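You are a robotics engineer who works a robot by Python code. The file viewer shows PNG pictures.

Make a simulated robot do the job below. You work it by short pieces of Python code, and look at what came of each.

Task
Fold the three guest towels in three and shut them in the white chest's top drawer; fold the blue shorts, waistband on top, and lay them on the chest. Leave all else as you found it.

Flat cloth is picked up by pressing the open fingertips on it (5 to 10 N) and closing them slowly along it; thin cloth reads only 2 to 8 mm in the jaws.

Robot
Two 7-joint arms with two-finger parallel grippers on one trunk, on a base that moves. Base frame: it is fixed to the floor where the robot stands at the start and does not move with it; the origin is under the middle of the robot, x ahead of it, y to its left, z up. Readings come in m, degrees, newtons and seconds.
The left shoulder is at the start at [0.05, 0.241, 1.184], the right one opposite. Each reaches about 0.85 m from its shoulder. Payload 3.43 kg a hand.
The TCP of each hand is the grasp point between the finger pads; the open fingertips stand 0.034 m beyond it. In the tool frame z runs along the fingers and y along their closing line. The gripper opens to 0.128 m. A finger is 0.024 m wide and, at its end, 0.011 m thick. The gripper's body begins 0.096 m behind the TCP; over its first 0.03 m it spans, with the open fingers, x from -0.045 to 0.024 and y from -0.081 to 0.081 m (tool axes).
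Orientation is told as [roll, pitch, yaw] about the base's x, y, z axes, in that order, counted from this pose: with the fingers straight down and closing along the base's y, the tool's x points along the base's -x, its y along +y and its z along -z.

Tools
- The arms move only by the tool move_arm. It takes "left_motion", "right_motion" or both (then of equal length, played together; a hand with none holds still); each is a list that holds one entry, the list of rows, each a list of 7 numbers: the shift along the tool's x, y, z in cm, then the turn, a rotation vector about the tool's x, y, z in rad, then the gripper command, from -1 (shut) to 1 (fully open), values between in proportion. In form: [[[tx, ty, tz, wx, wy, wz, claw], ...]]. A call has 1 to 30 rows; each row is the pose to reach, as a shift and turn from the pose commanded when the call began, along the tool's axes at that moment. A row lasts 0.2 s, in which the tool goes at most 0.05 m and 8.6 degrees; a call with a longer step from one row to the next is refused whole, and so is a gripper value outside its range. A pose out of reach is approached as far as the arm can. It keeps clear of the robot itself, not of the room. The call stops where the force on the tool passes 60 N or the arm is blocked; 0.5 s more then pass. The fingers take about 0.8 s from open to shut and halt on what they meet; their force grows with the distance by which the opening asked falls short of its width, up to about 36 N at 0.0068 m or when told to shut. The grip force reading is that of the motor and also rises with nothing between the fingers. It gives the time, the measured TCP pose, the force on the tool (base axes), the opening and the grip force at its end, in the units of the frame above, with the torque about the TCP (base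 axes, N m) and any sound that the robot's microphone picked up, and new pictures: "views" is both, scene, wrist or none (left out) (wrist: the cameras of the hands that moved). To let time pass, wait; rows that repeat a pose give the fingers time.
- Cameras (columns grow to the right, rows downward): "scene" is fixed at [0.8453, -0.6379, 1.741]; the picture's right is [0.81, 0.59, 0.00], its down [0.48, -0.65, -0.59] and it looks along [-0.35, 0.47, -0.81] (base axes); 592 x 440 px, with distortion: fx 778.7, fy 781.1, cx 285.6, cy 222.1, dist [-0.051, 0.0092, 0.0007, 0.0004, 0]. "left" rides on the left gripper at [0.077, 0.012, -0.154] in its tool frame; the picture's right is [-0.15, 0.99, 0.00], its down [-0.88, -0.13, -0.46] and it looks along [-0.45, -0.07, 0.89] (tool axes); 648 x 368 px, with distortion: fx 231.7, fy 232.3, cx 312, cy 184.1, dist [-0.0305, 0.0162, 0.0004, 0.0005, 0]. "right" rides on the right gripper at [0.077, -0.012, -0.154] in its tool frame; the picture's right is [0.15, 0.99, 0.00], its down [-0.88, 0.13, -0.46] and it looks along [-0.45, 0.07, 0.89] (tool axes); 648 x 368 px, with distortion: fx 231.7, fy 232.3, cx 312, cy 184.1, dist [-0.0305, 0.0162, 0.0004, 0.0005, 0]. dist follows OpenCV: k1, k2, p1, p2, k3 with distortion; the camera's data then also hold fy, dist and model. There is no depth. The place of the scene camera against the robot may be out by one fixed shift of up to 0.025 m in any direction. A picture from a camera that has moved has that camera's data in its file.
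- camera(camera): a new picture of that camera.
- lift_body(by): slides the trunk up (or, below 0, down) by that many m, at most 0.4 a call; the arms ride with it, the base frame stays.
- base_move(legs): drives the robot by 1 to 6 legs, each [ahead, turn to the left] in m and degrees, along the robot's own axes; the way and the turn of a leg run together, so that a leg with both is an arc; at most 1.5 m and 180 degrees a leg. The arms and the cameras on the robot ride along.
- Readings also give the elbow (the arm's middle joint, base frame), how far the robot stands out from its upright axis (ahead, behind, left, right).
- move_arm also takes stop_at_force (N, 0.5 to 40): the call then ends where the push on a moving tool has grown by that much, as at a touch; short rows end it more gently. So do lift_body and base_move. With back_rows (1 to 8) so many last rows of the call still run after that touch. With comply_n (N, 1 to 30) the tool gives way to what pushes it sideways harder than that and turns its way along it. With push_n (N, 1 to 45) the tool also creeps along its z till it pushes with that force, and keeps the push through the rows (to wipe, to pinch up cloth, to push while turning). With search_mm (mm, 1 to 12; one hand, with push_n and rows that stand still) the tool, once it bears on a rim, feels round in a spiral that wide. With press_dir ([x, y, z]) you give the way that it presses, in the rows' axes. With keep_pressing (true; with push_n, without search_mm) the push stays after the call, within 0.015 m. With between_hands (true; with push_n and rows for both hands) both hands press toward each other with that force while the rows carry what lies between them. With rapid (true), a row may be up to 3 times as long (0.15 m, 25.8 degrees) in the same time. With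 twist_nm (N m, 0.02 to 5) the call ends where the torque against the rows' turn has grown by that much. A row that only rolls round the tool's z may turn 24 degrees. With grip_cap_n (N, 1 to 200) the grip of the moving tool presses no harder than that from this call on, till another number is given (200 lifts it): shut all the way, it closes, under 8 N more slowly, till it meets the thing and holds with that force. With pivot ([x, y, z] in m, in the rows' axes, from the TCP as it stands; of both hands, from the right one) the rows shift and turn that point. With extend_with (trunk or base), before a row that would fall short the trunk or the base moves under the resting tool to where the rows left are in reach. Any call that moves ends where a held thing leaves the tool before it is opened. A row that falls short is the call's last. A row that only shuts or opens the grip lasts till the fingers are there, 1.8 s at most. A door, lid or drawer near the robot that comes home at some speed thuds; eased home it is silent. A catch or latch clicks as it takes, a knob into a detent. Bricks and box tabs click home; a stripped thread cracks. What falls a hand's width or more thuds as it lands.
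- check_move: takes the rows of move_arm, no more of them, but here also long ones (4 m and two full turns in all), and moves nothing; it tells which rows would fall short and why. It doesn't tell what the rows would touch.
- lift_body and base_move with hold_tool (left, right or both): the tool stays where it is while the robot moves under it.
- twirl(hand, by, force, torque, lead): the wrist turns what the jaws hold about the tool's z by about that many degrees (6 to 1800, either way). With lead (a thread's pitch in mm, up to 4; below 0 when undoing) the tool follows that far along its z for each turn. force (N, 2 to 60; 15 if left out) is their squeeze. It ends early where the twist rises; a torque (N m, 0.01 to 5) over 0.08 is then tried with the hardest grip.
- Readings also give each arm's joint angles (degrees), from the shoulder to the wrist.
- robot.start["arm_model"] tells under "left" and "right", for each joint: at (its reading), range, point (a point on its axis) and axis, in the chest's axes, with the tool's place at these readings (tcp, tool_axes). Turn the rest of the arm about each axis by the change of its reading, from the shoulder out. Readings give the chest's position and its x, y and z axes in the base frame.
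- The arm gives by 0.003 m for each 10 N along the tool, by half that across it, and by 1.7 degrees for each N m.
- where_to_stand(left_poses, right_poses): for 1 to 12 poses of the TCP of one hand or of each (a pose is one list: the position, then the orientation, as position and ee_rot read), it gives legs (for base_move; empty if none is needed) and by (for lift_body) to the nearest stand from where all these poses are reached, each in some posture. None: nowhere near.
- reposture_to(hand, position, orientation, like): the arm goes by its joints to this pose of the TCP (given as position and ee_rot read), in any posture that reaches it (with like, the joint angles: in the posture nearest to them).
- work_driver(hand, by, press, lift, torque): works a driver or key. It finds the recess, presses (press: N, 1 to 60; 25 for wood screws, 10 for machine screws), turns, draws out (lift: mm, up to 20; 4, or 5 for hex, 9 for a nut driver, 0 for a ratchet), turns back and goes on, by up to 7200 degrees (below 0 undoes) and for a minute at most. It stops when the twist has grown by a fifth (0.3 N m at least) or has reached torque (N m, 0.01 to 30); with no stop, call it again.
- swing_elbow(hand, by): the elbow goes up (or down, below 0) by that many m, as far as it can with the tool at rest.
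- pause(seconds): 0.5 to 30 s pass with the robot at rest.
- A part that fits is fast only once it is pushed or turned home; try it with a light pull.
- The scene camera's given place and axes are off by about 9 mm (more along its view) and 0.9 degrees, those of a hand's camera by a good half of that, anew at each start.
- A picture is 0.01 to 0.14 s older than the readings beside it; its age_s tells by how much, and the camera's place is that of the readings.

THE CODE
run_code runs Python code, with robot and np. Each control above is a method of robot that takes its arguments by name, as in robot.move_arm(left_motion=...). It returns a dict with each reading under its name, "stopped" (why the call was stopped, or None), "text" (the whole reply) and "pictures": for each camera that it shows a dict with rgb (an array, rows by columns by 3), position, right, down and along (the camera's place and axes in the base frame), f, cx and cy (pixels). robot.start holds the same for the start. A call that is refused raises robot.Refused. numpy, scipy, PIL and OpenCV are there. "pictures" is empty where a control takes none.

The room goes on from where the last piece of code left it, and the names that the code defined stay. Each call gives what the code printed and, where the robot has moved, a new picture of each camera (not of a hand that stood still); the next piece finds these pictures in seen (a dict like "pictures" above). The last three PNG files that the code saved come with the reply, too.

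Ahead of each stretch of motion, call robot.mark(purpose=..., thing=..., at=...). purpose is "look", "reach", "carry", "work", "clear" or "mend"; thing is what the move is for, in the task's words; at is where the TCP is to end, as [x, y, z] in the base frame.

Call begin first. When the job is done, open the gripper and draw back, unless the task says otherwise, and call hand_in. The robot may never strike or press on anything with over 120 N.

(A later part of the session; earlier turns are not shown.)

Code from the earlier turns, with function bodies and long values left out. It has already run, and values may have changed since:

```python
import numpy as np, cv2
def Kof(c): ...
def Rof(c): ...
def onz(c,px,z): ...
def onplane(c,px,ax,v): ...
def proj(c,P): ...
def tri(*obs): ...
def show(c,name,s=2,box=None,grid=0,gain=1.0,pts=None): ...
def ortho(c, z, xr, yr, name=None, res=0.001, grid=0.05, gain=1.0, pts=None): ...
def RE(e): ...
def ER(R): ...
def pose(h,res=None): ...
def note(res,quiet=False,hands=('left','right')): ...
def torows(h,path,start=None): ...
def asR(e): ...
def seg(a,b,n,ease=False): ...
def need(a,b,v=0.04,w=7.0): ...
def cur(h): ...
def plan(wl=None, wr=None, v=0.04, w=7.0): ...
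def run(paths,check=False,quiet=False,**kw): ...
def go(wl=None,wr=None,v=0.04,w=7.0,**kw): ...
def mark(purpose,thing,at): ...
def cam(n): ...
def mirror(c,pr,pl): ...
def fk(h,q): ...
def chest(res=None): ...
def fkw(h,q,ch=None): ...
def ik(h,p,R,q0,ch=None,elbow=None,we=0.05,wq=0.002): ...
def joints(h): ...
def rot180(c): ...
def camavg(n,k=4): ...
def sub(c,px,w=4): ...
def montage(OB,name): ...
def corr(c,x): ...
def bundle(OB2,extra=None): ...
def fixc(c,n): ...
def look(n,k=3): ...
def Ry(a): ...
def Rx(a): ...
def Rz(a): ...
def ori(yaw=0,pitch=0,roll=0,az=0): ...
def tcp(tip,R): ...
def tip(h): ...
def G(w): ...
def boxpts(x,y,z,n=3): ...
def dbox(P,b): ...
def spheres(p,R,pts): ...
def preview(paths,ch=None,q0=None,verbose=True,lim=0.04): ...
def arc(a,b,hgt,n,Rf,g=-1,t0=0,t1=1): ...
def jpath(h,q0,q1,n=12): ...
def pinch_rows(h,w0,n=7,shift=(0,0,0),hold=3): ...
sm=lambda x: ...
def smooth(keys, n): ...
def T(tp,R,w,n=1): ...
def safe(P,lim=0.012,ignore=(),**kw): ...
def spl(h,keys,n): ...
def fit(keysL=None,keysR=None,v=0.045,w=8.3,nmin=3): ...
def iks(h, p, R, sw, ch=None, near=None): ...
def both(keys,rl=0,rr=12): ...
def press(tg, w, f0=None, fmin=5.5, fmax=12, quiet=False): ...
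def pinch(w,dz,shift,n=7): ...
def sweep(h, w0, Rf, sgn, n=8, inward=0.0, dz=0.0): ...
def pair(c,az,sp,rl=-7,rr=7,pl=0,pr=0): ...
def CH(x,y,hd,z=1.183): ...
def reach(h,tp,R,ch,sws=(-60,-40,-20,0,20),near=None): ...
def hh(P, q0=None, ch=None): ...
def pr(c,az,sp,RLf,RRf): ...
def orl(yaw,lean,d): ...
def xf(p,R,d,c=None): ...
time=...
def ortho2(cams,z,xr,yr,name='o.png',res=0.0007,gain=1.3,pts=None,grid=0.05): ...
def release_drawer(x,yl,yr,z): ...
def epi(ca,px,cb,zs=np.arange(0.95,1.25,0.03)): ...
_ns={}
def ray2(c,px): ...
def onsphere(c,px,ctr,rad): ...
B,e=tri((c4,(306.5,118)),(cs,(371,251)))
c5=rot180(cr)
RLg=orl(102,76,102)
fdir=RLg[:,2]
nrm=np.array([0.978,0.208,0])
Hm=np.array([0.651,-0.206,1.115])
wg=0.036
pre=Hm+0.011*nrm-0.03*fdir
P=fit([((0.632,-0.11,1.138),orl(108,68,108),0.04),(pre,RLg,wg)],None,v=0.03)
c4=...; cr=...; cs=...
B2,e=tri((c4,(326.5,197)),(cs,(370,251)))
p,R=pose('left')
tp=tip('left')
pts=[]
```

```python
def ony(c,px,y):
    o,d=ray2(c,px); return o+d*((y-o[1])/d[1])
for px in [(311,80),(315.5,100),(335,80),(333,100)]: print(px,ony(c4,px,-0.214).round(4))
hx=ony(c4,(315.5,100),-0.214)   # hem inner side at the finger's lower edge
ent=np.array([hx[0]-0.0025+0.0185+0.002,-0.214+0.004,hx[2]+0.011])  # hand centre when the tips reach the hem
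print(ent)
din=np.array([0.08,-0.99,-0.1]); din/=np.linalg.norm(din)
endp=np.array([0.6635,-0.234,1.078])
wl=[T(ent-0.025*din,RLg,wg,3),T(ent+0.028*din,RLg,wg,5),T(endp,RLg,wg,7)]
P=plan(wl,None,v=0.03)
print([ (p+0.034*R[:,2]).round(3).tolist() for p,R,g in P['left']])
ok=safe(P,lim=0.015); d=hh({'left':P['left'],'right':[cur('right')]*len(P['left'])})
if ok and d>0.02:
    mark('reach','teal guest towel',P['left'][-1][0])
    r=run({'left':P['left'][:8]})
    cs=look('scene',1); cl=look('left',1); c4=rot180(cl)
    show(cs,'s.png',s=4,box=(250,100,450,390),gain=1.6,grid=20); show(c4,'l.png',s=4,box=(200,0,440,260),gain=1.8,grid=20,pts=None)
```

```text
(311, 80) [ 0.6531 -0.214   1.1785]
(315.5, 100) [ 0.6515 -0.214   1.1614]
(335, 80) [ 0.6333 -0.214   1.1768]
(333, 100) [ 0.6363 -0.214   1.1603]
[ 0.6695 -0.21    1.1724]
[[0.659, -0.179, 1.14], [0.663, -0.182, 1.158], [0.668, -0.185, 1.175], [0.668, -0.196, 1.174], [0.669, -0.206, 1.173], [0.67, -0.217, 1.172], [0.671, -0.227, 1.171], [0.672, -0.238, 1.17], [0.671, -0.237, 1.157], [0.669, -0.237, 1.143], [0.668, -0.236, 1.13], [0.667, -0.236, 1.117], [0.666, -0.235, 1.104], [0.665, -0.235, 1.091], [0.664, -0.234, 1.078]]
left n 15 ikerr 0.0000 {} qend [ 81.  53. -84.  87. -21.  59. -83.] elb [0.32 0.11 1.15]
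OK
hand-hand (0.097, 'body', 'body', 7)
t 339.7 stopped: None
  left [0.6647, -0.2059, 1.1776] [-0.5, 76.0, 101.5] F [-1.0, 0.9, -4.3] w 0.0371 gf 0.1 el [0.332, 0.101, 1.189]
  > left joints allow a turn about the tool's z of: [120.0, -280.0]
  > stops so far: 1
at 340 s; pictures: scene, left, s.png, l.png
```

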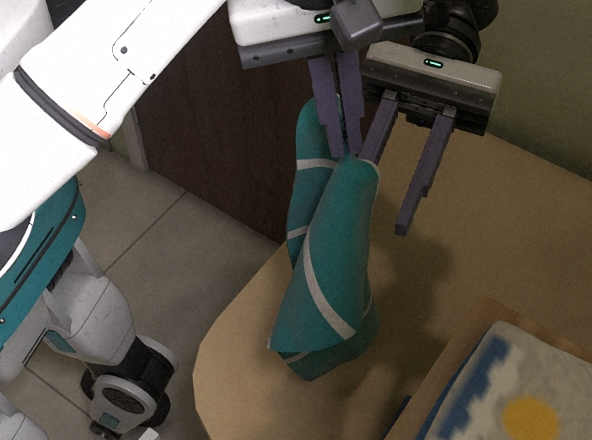

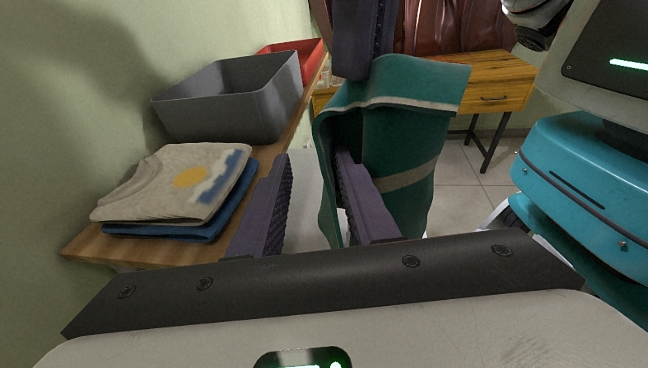

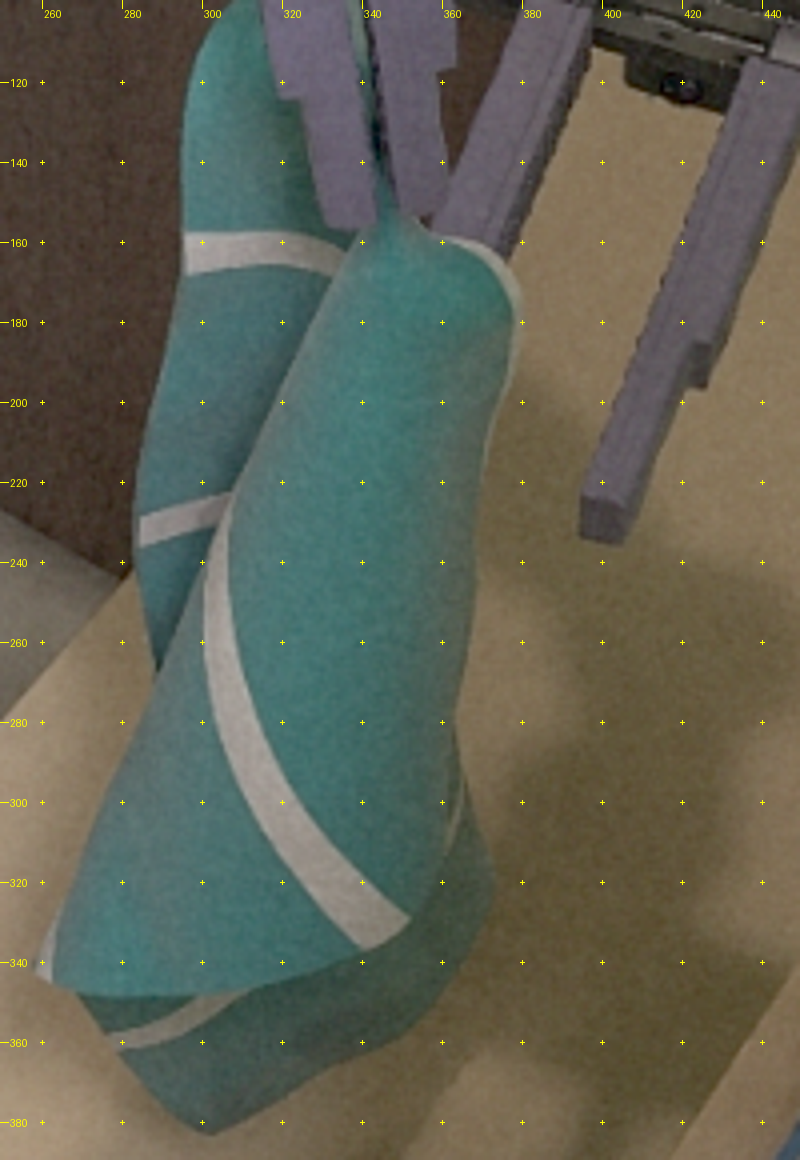

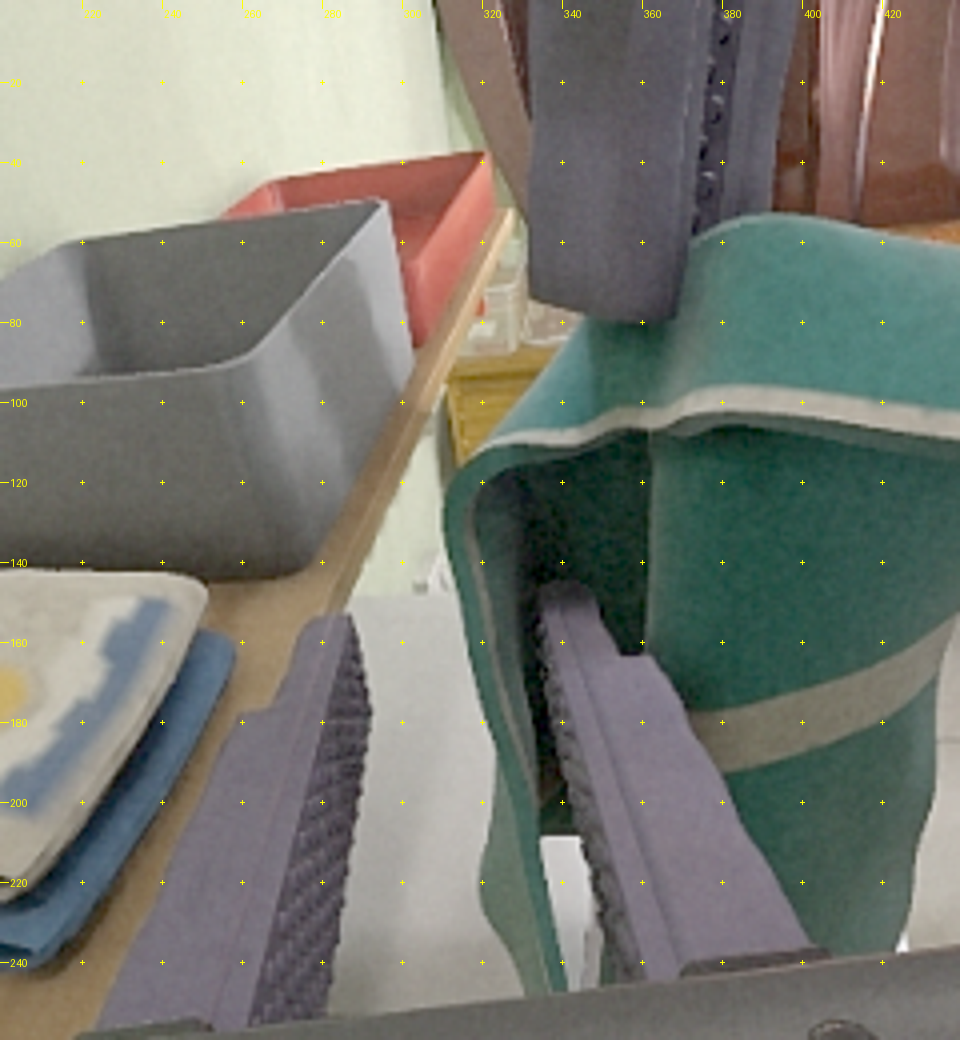

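```python
endp=np.array([0.666,-0.238,1.079])
r=go([T(endp,RLg,wg,7)],None)
cs=look('scene',1); cl=look('left',1); c4=rot180(cl)
show(cs,'s.png',s=4,box=(250,130,450,390),gain=1.6,grid=20); show(c4,'l.png',s=4,box=(200,0,440,260),gain=1.8,grid=20,pts=None)
```

```text
t 344.0 stopped: None
  left [0.6595, -0.2051, 1.0867] [-0.5, 76.1, 101.5] F [-1.0, 1.0, -2.5] w 0.0371 gf 0.1 el [0.323, 0.103, 1.148]
  > left joints allow a turn about the tool's z of: [100.0, -290.0]
  > stops so far: 1
at 344 s; pictures: scene, left, s.png, l.png
```

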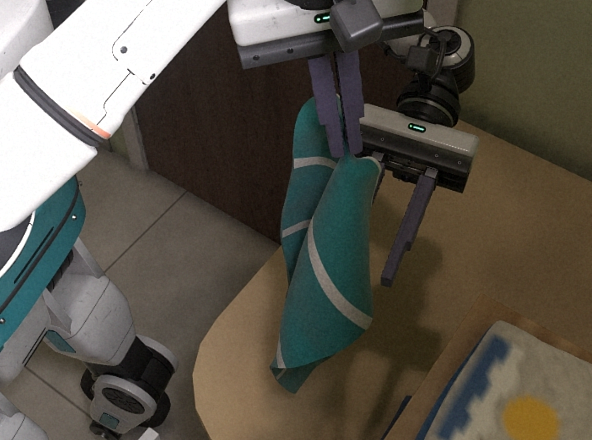

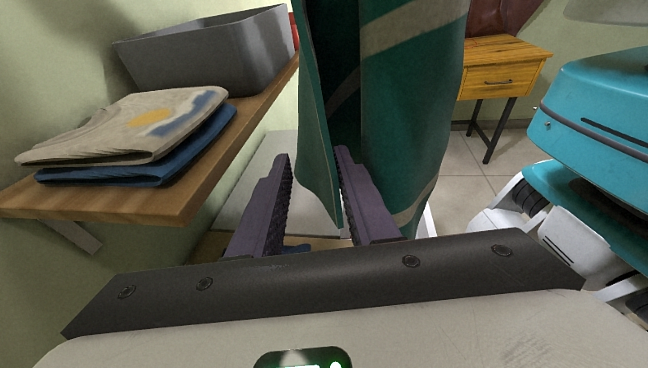

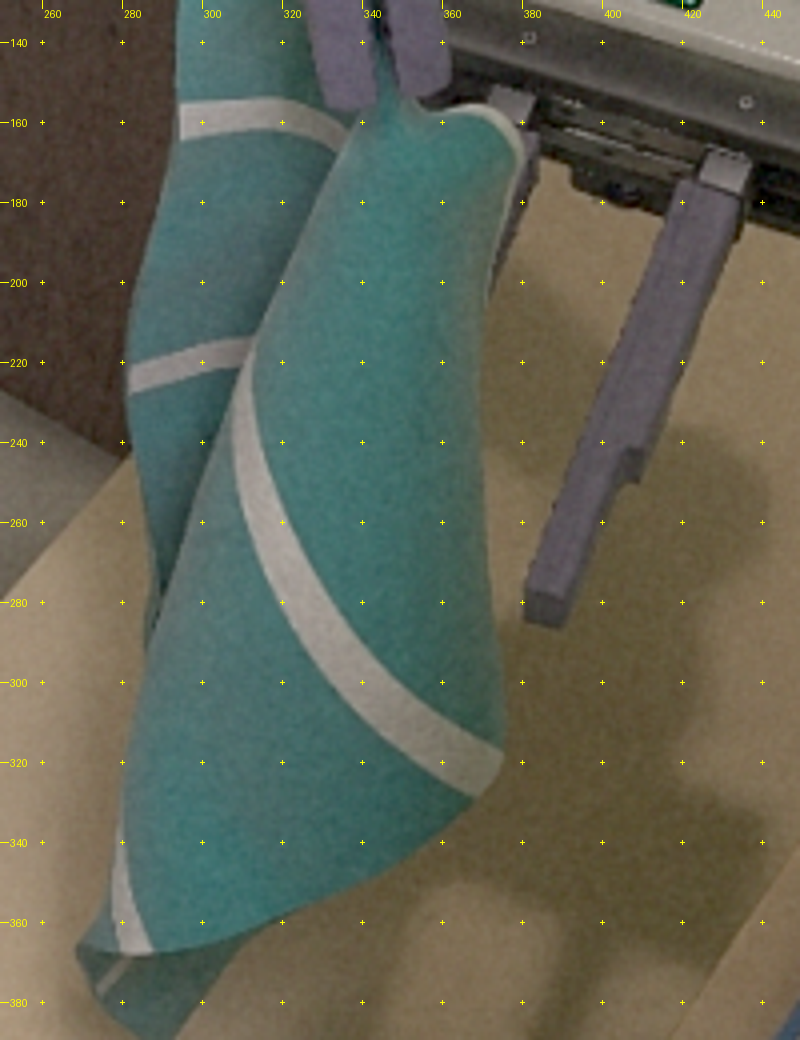

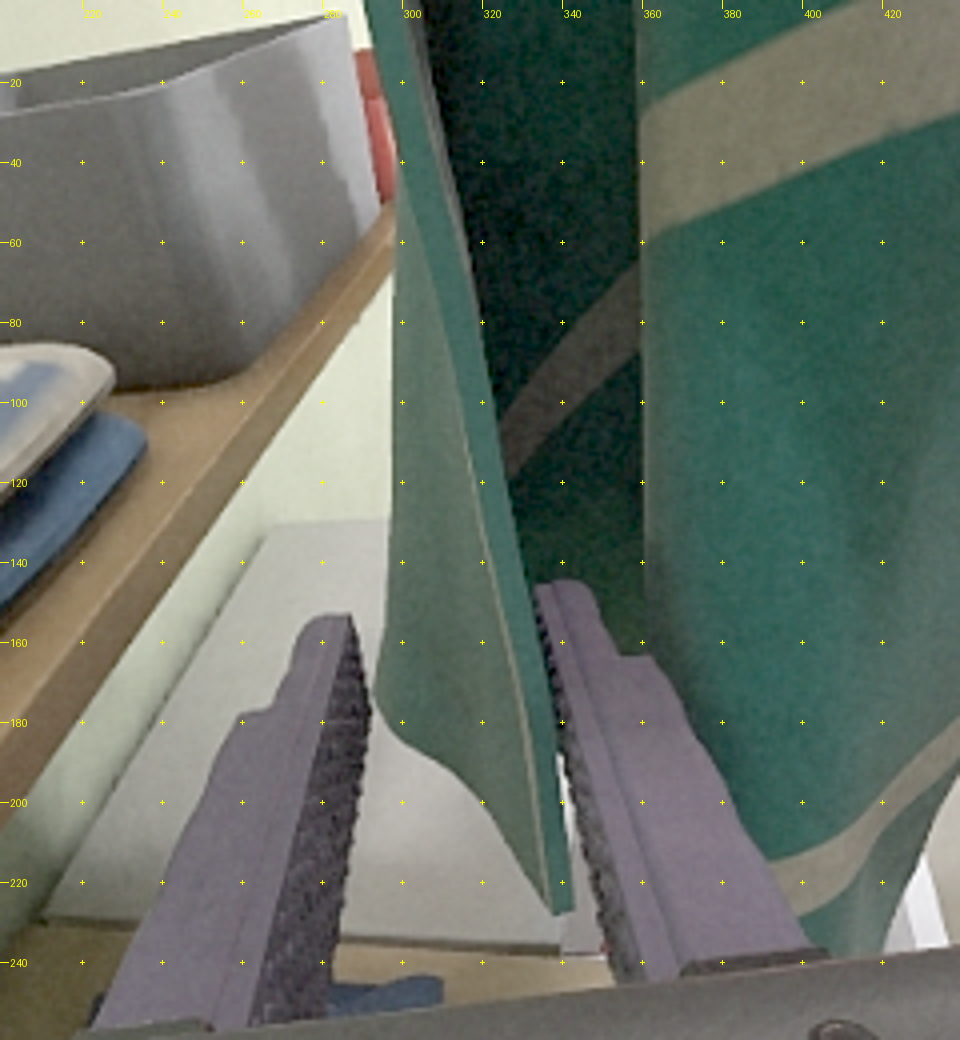

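```python
sol,q=onsphere(c4,(339,227),tip('right'),0.1814); print(sol,q)
p,R=pose('left'); 
for s in sol: print('in tool frame from tip',(R.T@(s-tip('left'))).round(3))
o,d=ray2(c4,(339,227))
for z in (1.055,1.06,1.065): s=onz(c4,(339,227),z); print(s.round(3),(R.T@(s-tip('left'))).round(3))
```

```text
[array([ 0.618, -0.049,  1.236]), array([ 0.639, -0.181,  1.064])] 0.01185826152568265
in tool frame from tip [ 0.106  0.008 -0.226]
in tool frame from tip [-0.029  0.015 -0.056]
[ 0.64  -0.188  1.055] [-0.036  0.016 -0.047]
[ 0.639 -0.184  1.06 ] [-0.032  0.016 -0.052]
[ 0.638 -0.18   1.065] [-0.028  0.015 -0.057]
at 344 s; pictures: none, as the robot has not moved
```

```python
p,R=pose('left'); p2=p-0.006*R[:,2]-0.003*R[:,0]
mark('work','teal guest towel',p2)
r=run({'left':[(p2,R,G(0.03)),(p2,R,G(0.018)),(p2,R,G(0.006)),(p2,R,-1.),(p2,R,-1.),(p2,R,-1.),(p2,R,-1.)]})
cs=look('scene',1); cl=look('left',1); c4=rot180(cl)
show(cs,'s.png',s=4,box=(250,130,450,390),gain=1.6,grid=20); show(c4,'l.png',s=4,box=(200,0,440,260),gain=1.8,grid=20,pts=None)
print(tip('left'),tip('right'),np.linalg.norm(tip('left')-tip('right')))
```

```text
t 346.5 stopped: None
  left [0.6576, -0.1992, 1.086] [-0.4, 76.0, 101.5] F [-0.3, 0.4, -2.9] w 0.0031 gf 35.6 el [0.32, 0.105, 1.148]
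  > left joints allow a turn about the tool's z of: [100.0, -290.0]
  > stops so far: 1
[ 0.6644 -0.2315  1.0778] [ 0.6297 -0.2294  1.2381] 0.1640911168550964
at 347 s; pictures: scene, left, s.png, l.png
```

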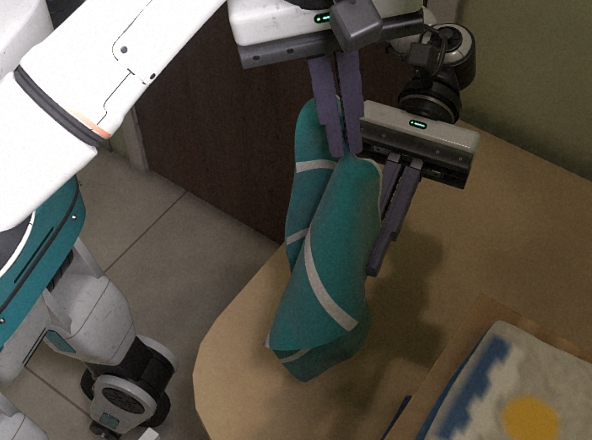

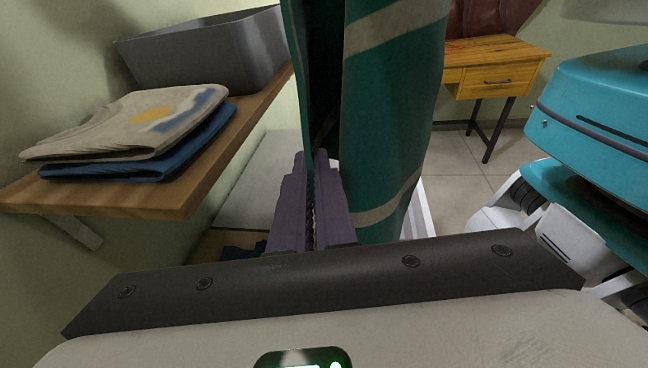

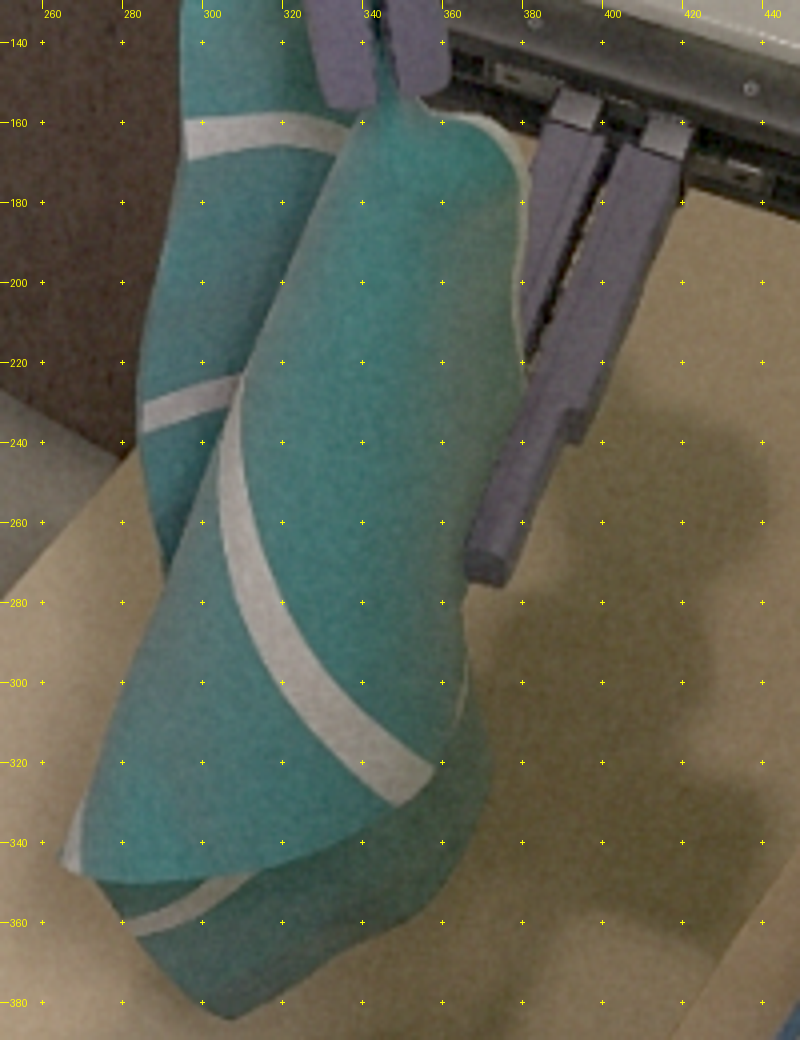

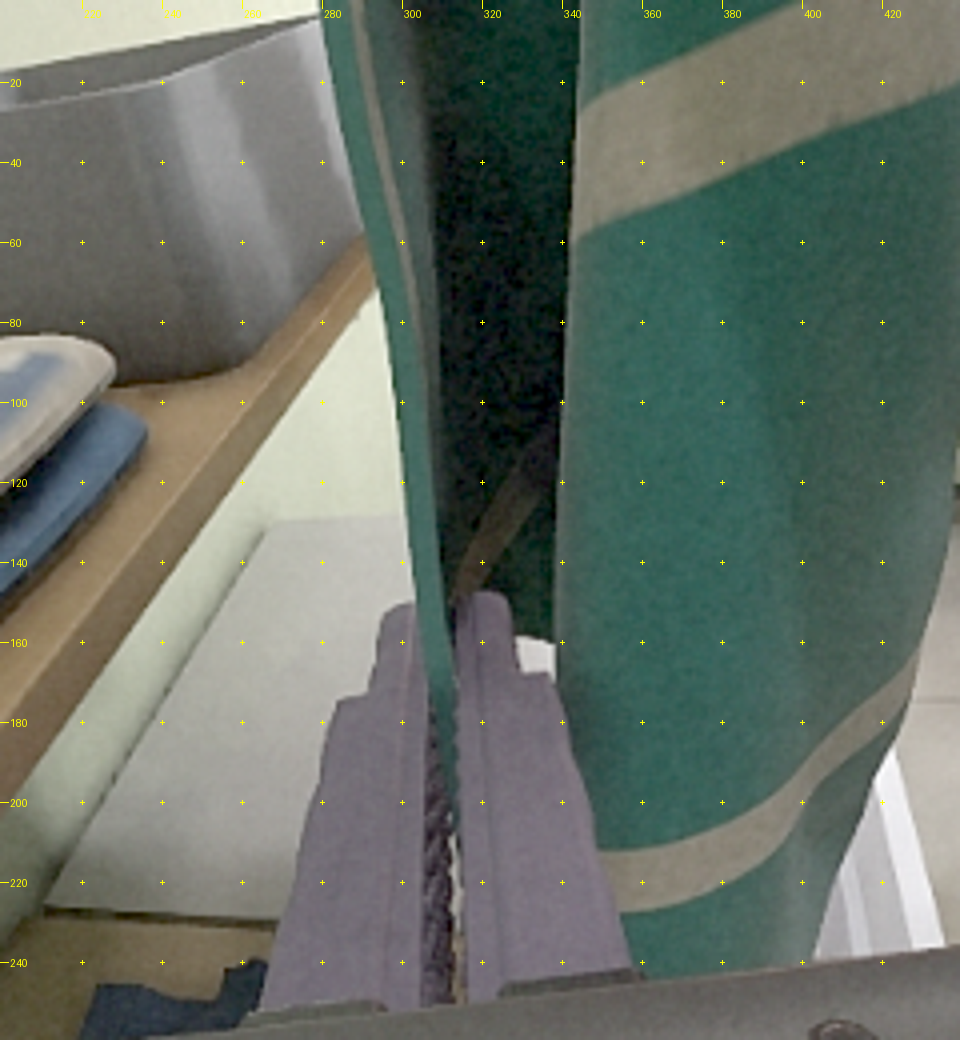

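```python
YL,YR=0.056,-0.110
K=[((0.64,-0.22,1.232),orl(-200,12,235),(0.05,0.071,-0.139),orl(100,58,105)),
   ((0.66,-0.195,1.215),orl(-160,22,230),(0.028,0.131,-0.094),orl(96,41,118)),
   ((0.70,-0.15,1.19),orl(-120,37,224),(0.006,0.160,-0.04),orl(92,31,143)),
   ((0.748,YR,1.168),ori(-90,-45,28),(0,YL-YR,0),ori(90,-28,-5))]
kr=[(a,b,0) for a,b,c,d in K]; kl=[(np.array(a)+c,d,0) for a,b,c,d in K]
P=fit(kl,kr,v=0.03,w=8.0)
print([round(float(np.linalg.norm(a[0]+0.034*a[1][:,2]-b[0]-0.034*b[1][:,2])),3) for a,b in zip(P['left'],P['right'])])
ok=safe(P,lim=0.015); d=hh(P)
if ok and d>0.02:
    mark('work','teal guest towel',P['left'][-1][0])
    r=run(P); time.sleep(1.8)
    cs=look('scene',1); cr=look('right',1); cl=look('left',1)
    show(cs,'s.png',s=2,gain=1.3); show(cr,'r.png',s=2,gain=1.3); show(cl,'l.png',s=2,gain=1.3)
```

```text
[0.163, 0.161, 0.16, 0.159, 0.157, 0.155, 0.153, 0.151, 0.148, 0.146, 0.144, 0.143, 0.143, 0.144, 0.146, 0.148, 0.151, 0.154, 0.157, 0.159, 0.161, 0.163, 0.165, 0.166]
left n 24 ikerr 0.0000 {} qend [118.  43. -96.  59. -76.  83. -86.] elb [0.34 0.07 1.29]
right n 24 ikerr 0.0000 {} qend [ 117.  -11.  -95.   66. -110.   72.   19.] elb [ 0.54 -0.5   1.32]
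OK
hand-hand (0.044, 'body', 'body', 23)
t 354.0 stopped: None
  left [0.7328, 0.058, 1.1972] [-28.2, 4.8, 90.1] F [0.0, -3.9, -1.8] w 0.0031 gf 36.7 el [0.343, 0.07, 1.292]
  right [0.7226, -0.1193, 1.1896] [45.0, 28.0, -89.4] F [-4.9, 4.3, 1.6] w 0.0031 gf 36.1 el [0.54, -0.499, 1.315]
  > left joints allow a turn about the tool's z of: [80.0, -260.0]
  > right joints allow a turn about the tool's z of: [170.0, -190.0]
  > stops so far: 1
at 356 s; pictures: scene, right, left, s.png, r.png, l.png
```

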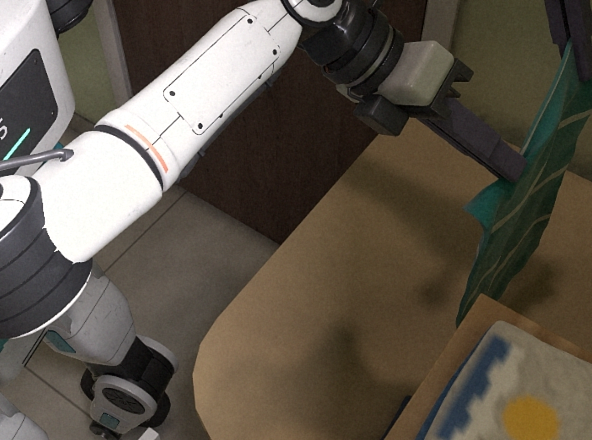

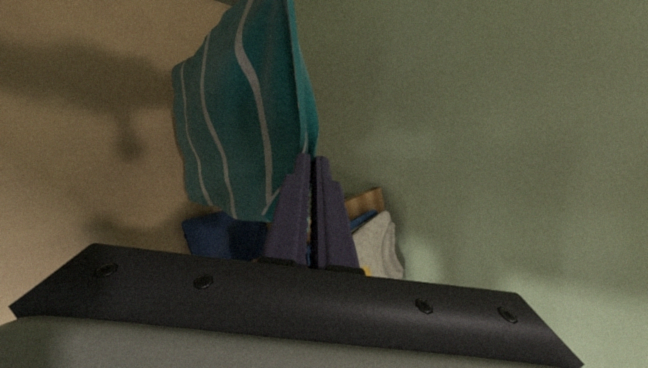

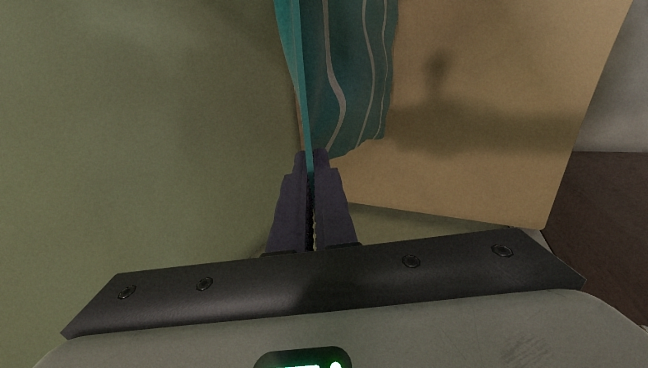

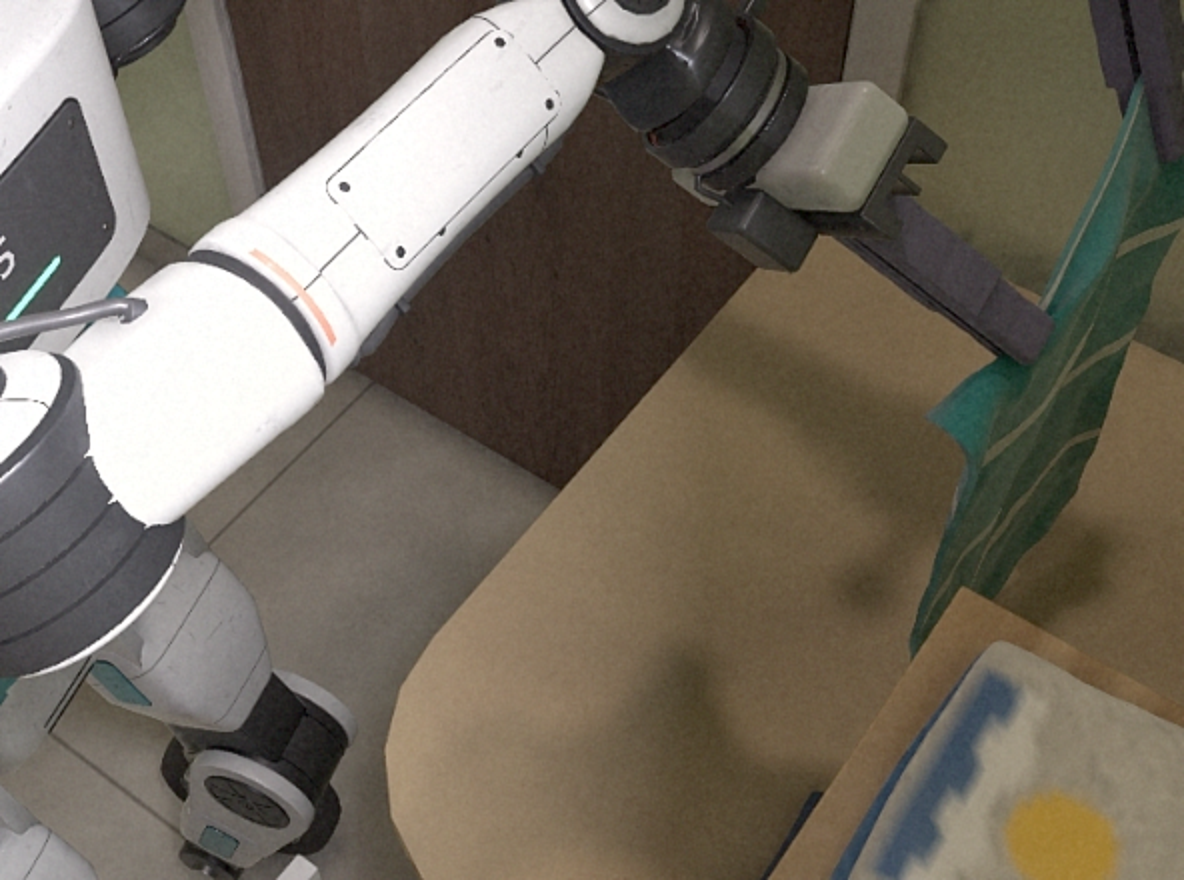

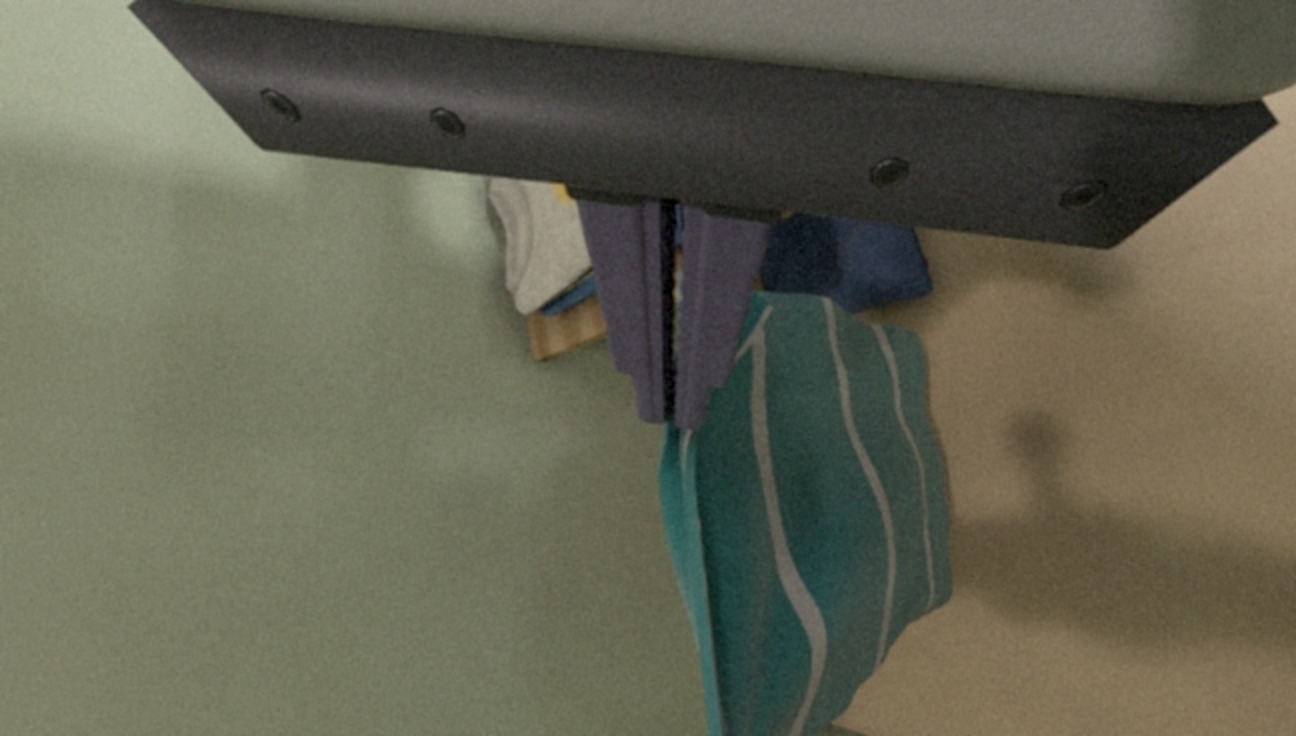

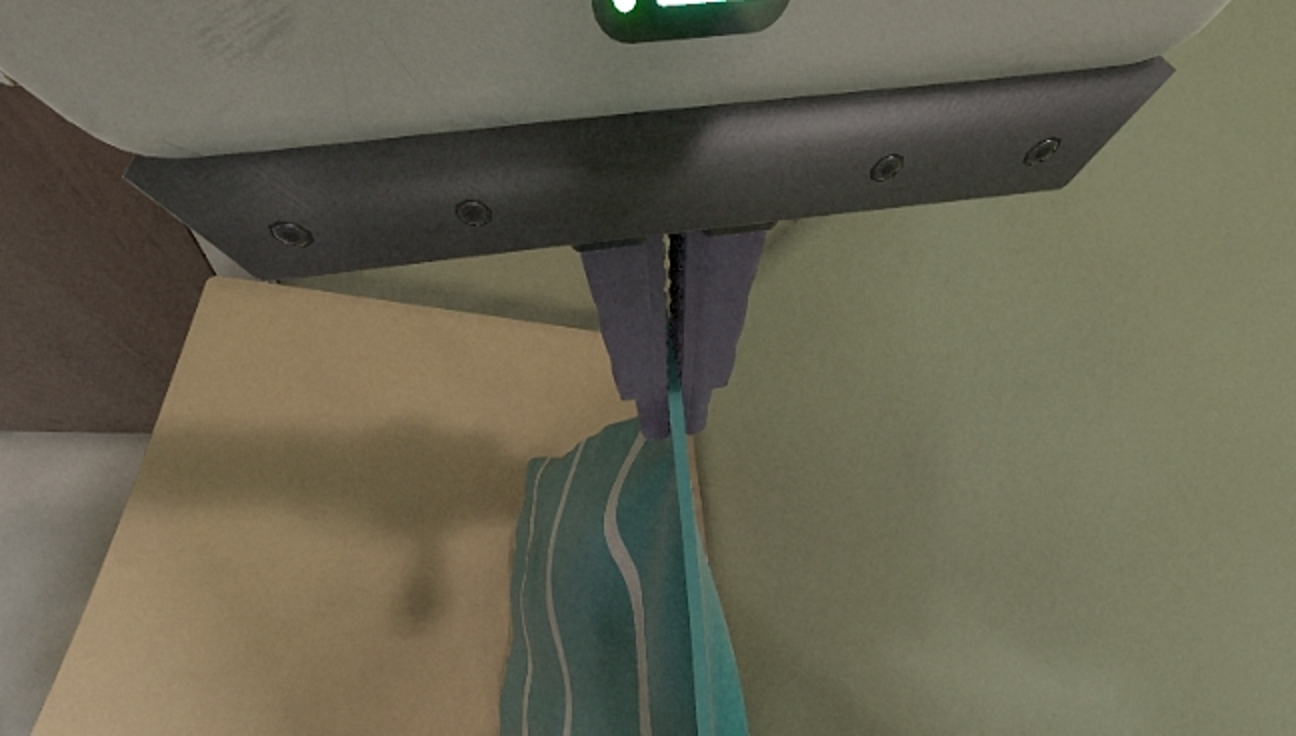

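```python
print(tri((cl,(528/2,460/2)),(cs,(1078/2,495/2))),tri((cr,(948/2,602/2)),(cs,(1078/2,495/2))))
YL,YR=0.053,-0.109
keys=[(0.711,1.140,-28,-42),(0.636,1.080,-25,-33),(0.565,0.995,-18,-22),(0.500,0.930,-8,-10),(0.472,0.885,0,0)]
kl,kr=both(keys,rl=-3,rr=28)
P=fit(kl,kr,v=0.032)
ok=safe(P,lim=0.012); d=hh(P)
if ok and d>0.02:
    mark('work','teal guest towel',P['left'][-1][0])
    r=run(P)
    cs=look('scene'); cl=look('left');cr=look('right')
    show(cl,'l.png',s=2,gain=1.2);show(cr,'r.png',s=2,gain=1.2)
    ortho2([cl,cr,cs],0.764,(0.40,0.80),(-0.23,0.15),res=0.0008)
```

```text
(array([0.7707, 0.12  , 0.7967]), [0.0015, 0.0015]) (array([0.773 , 0.1287, 0.7905]), [0.0027, 0.0027])
left n 15 ikerr 0.0000 {} qend [ 106.   79. -113.  112.  -87.   82.  -73.] elb [0.18 0.14 1.19]
right n 15 ikerr 0.0000 {} qend [  89.   -7. -100.   94. -105.   56.   31.] elb [ 0.58 -0.51  1.17]
OK
hand-hand (0.035, 'body', 'body', 1)
t 359.7 stopped: None
  left [0.4707, 0.055, 0.9201] [0.0, 2.8, 90.1] F [-1.0, -1.6, -0.7] w 0.0031 gf 36.1 el [0.181, 0.138, 1.195]
  right [0.4736, -0.1253, 0.9143] [0.4, 27.8, -90.5] F [-3.0, 2.8, 2.0] w 0.0031 gf 36.1 el [0.5809, -0.511, 1.173]
  > left joints allow a turn about the tool's z of: [90.0, -240.0]
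  > right joints allow a turn about the tool's z of: [160.0, -200.0]
  > stops so far: 1
at 360 s; pictures: scene, right, left, l.png, r.png, o.png
```

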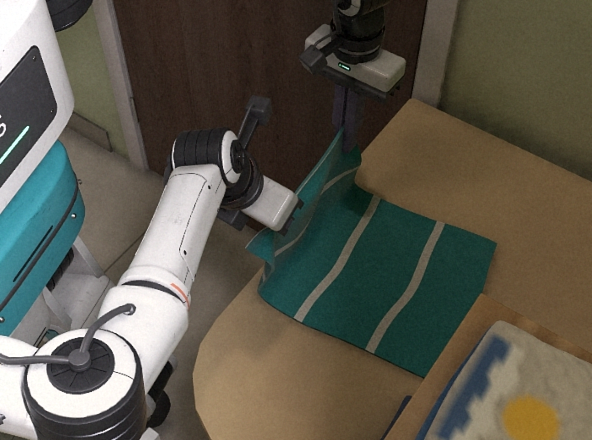

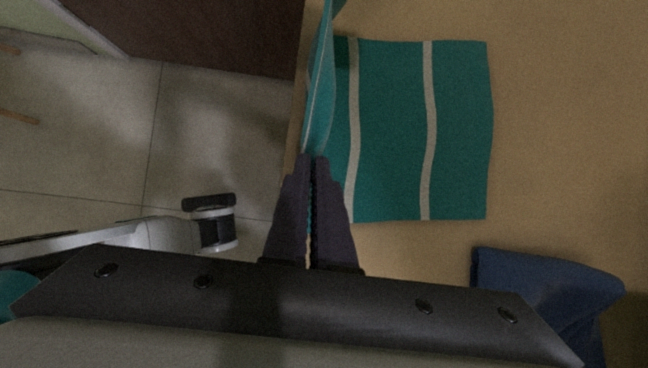

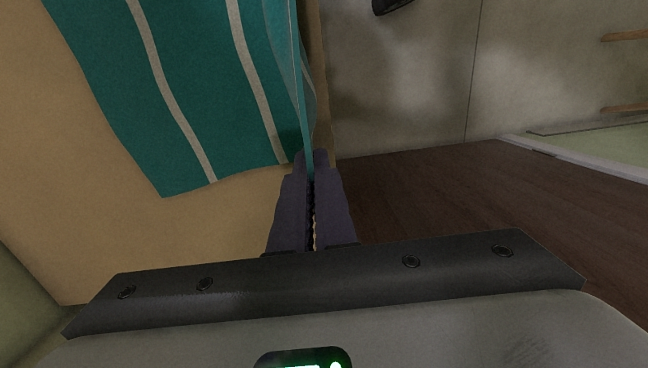

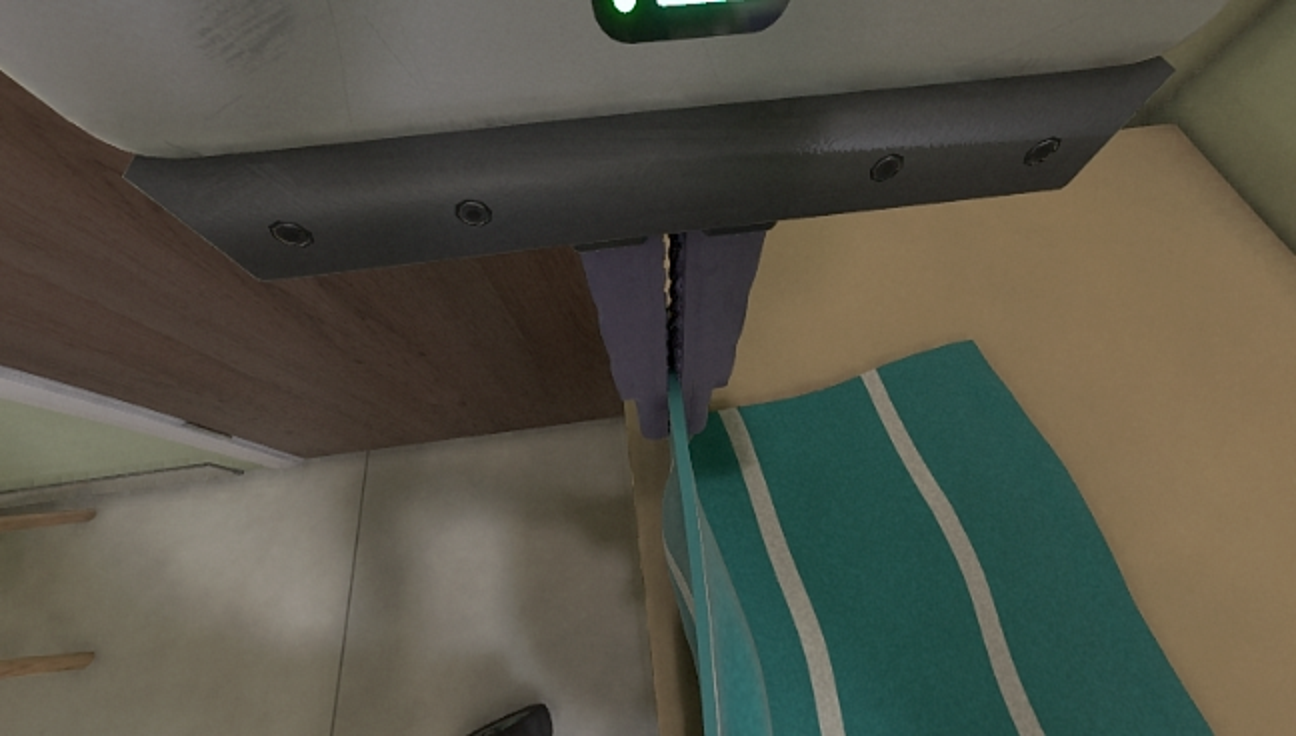

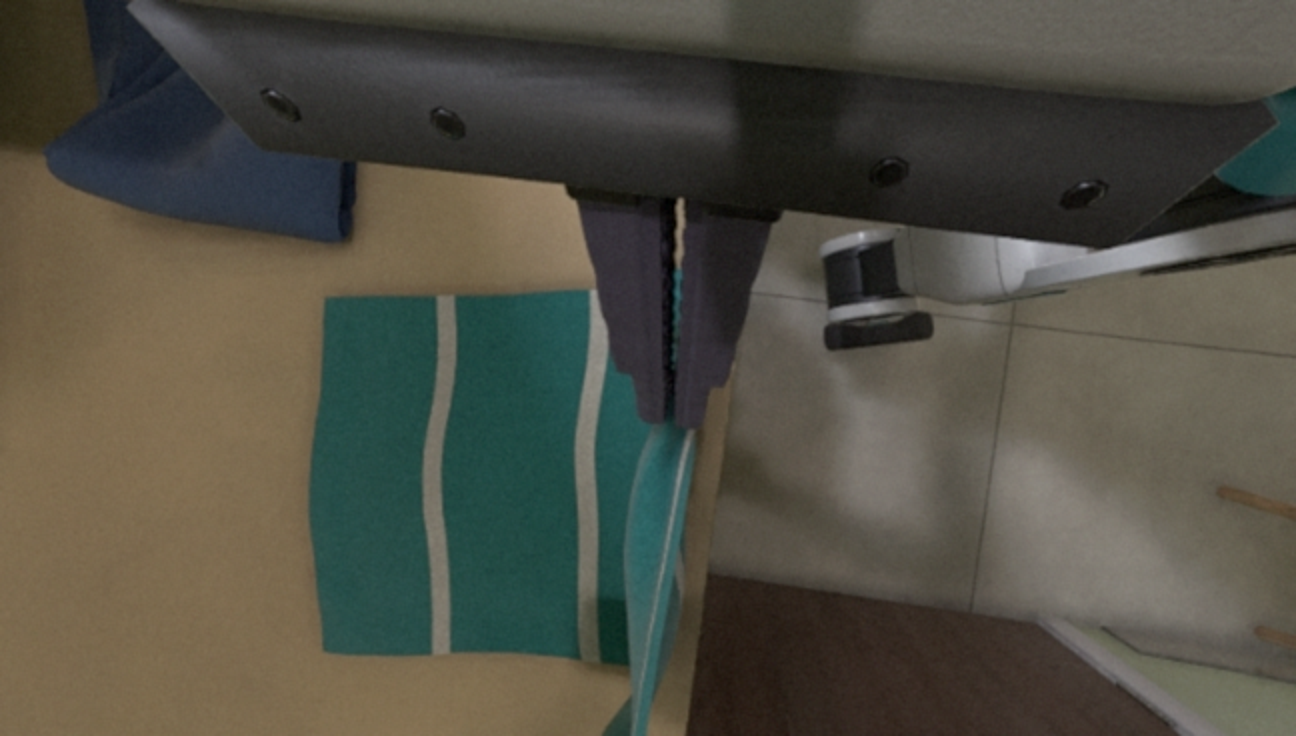

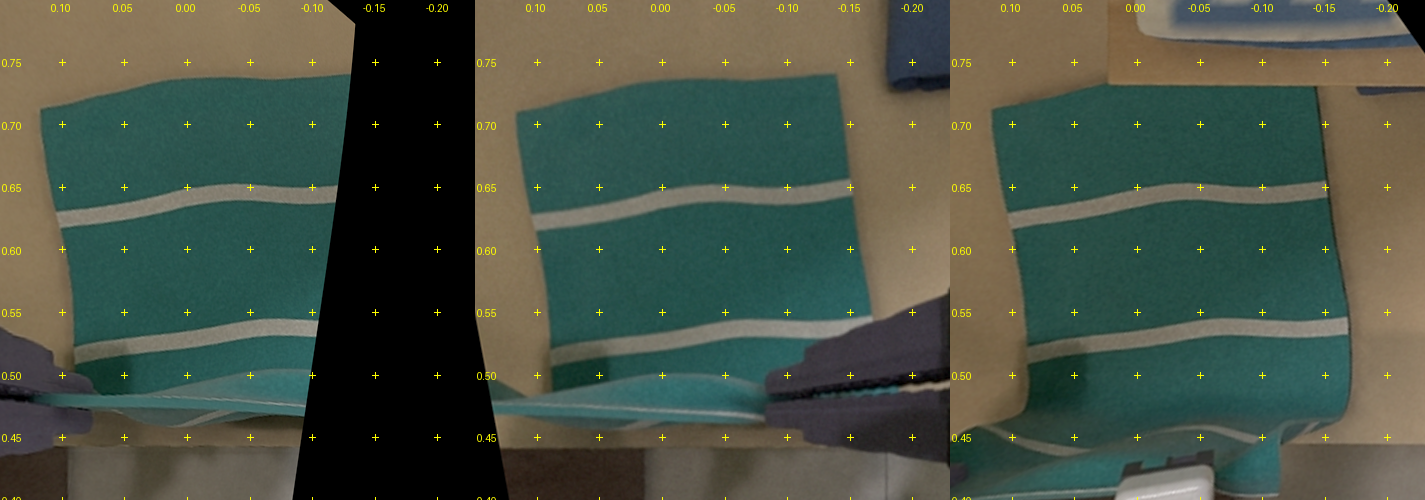

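```python
RL=ori(90,0,-2,6); RR=ori(-90,0,28,6)
kl=[((0.471,0.057,0.858),ori(90,0,-3,3),0),((0.495,0.061,0.823),RL,0),((0.533,0.066,0.787),RL,0)]
kr=[((0.485,-0.105,0.858),ori(-90,0,28,3),0),((0.513,-0.101,0.823),RR,0),((0.552,-0.096,0.790),RR,0)]
P=fit(kl,kr,v=0.025)
P['left']+=seg(P['left'][-1],T((0.541,0.067,0.785),RL,0.035)[:3],4); P['right']+=seg(P['right'][-1],T((0.560,-0.097,0.787),RR,0.035)[:3],4)
P['left']+=seg(P['left'][-1],T((0.597,0.075,0.783),RL,0.04)[:3],4); P['right']+=seg(P['right'][-1],T((0.613,-0.104,0.785),RR,0.04)[:3],4)
RL2=ori(90,0,4,8); RR2=ori(-90,0,35,2)
P['left']+=seg(P['left'][-1],T((0.652,0.084,0.815),RL2,0.044)[:3],3); P['right']+=seg(P['right'][-1],T((0.672,-0.108,0.812),RR2,0.044)[:3],3)
ok=safe(P,lim=0.012); d=hh(P)
if ok and d>0.02:
    mark('work','teal guest towel',P['left'][-1][0])
    r=run(P)
    cs=look('scene'); cl=look('left');cr=look('right')
    show(cl,'l.png',s=2,gain=1.2);show(cr,'r.png',s=2,gain=1.2)
    ortho2([cl,cr,cs],0.766,(0.40,0.80),(-0.23,0.15),res=0.0008)
```

```text
left n 18 ikerr 0.0000 {} qend [  91.   43. -113.   64.  -83.   72.  -75.] elb [0.37 0.08 1.18]
right n 18 ikerr 0.0000 {'shelf': (0.023, 'wr', 17), 'shirts': (0.041, 'wr', 17)} qend [ 74.  -2. -94.  57. -87.  45. -25.] elb [ 0.58 -0.54  1.1 ]
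OK
hand-hand (0.057, 'body', 'body', 6)
t 364.5 stopped: None
  left [0.6518, 0.0805, 0.8493] [0.2, -3.6, 97.5] F [1.0, -0.7, -0.6] w 0.0429 gf 0.0 el [0.37, 0.076, 1.182]
  right [0.6722, -0.1278, 0.8385] [-0.6, 35.0, -88.0] F [-3.0, 1.2, 1.5] w 0.0445 gf 0.0 el [0.58, -0.539, 1.097]
  > left joints allow a turn about the tool's z of: [90.0, -250.0]
  > right joints allow a turn about the tool's z of: [200.0, -140.0]
  > stops so far: 1
at 365 s; pictures: scene, right, left, l.png, r.png, o.png
```

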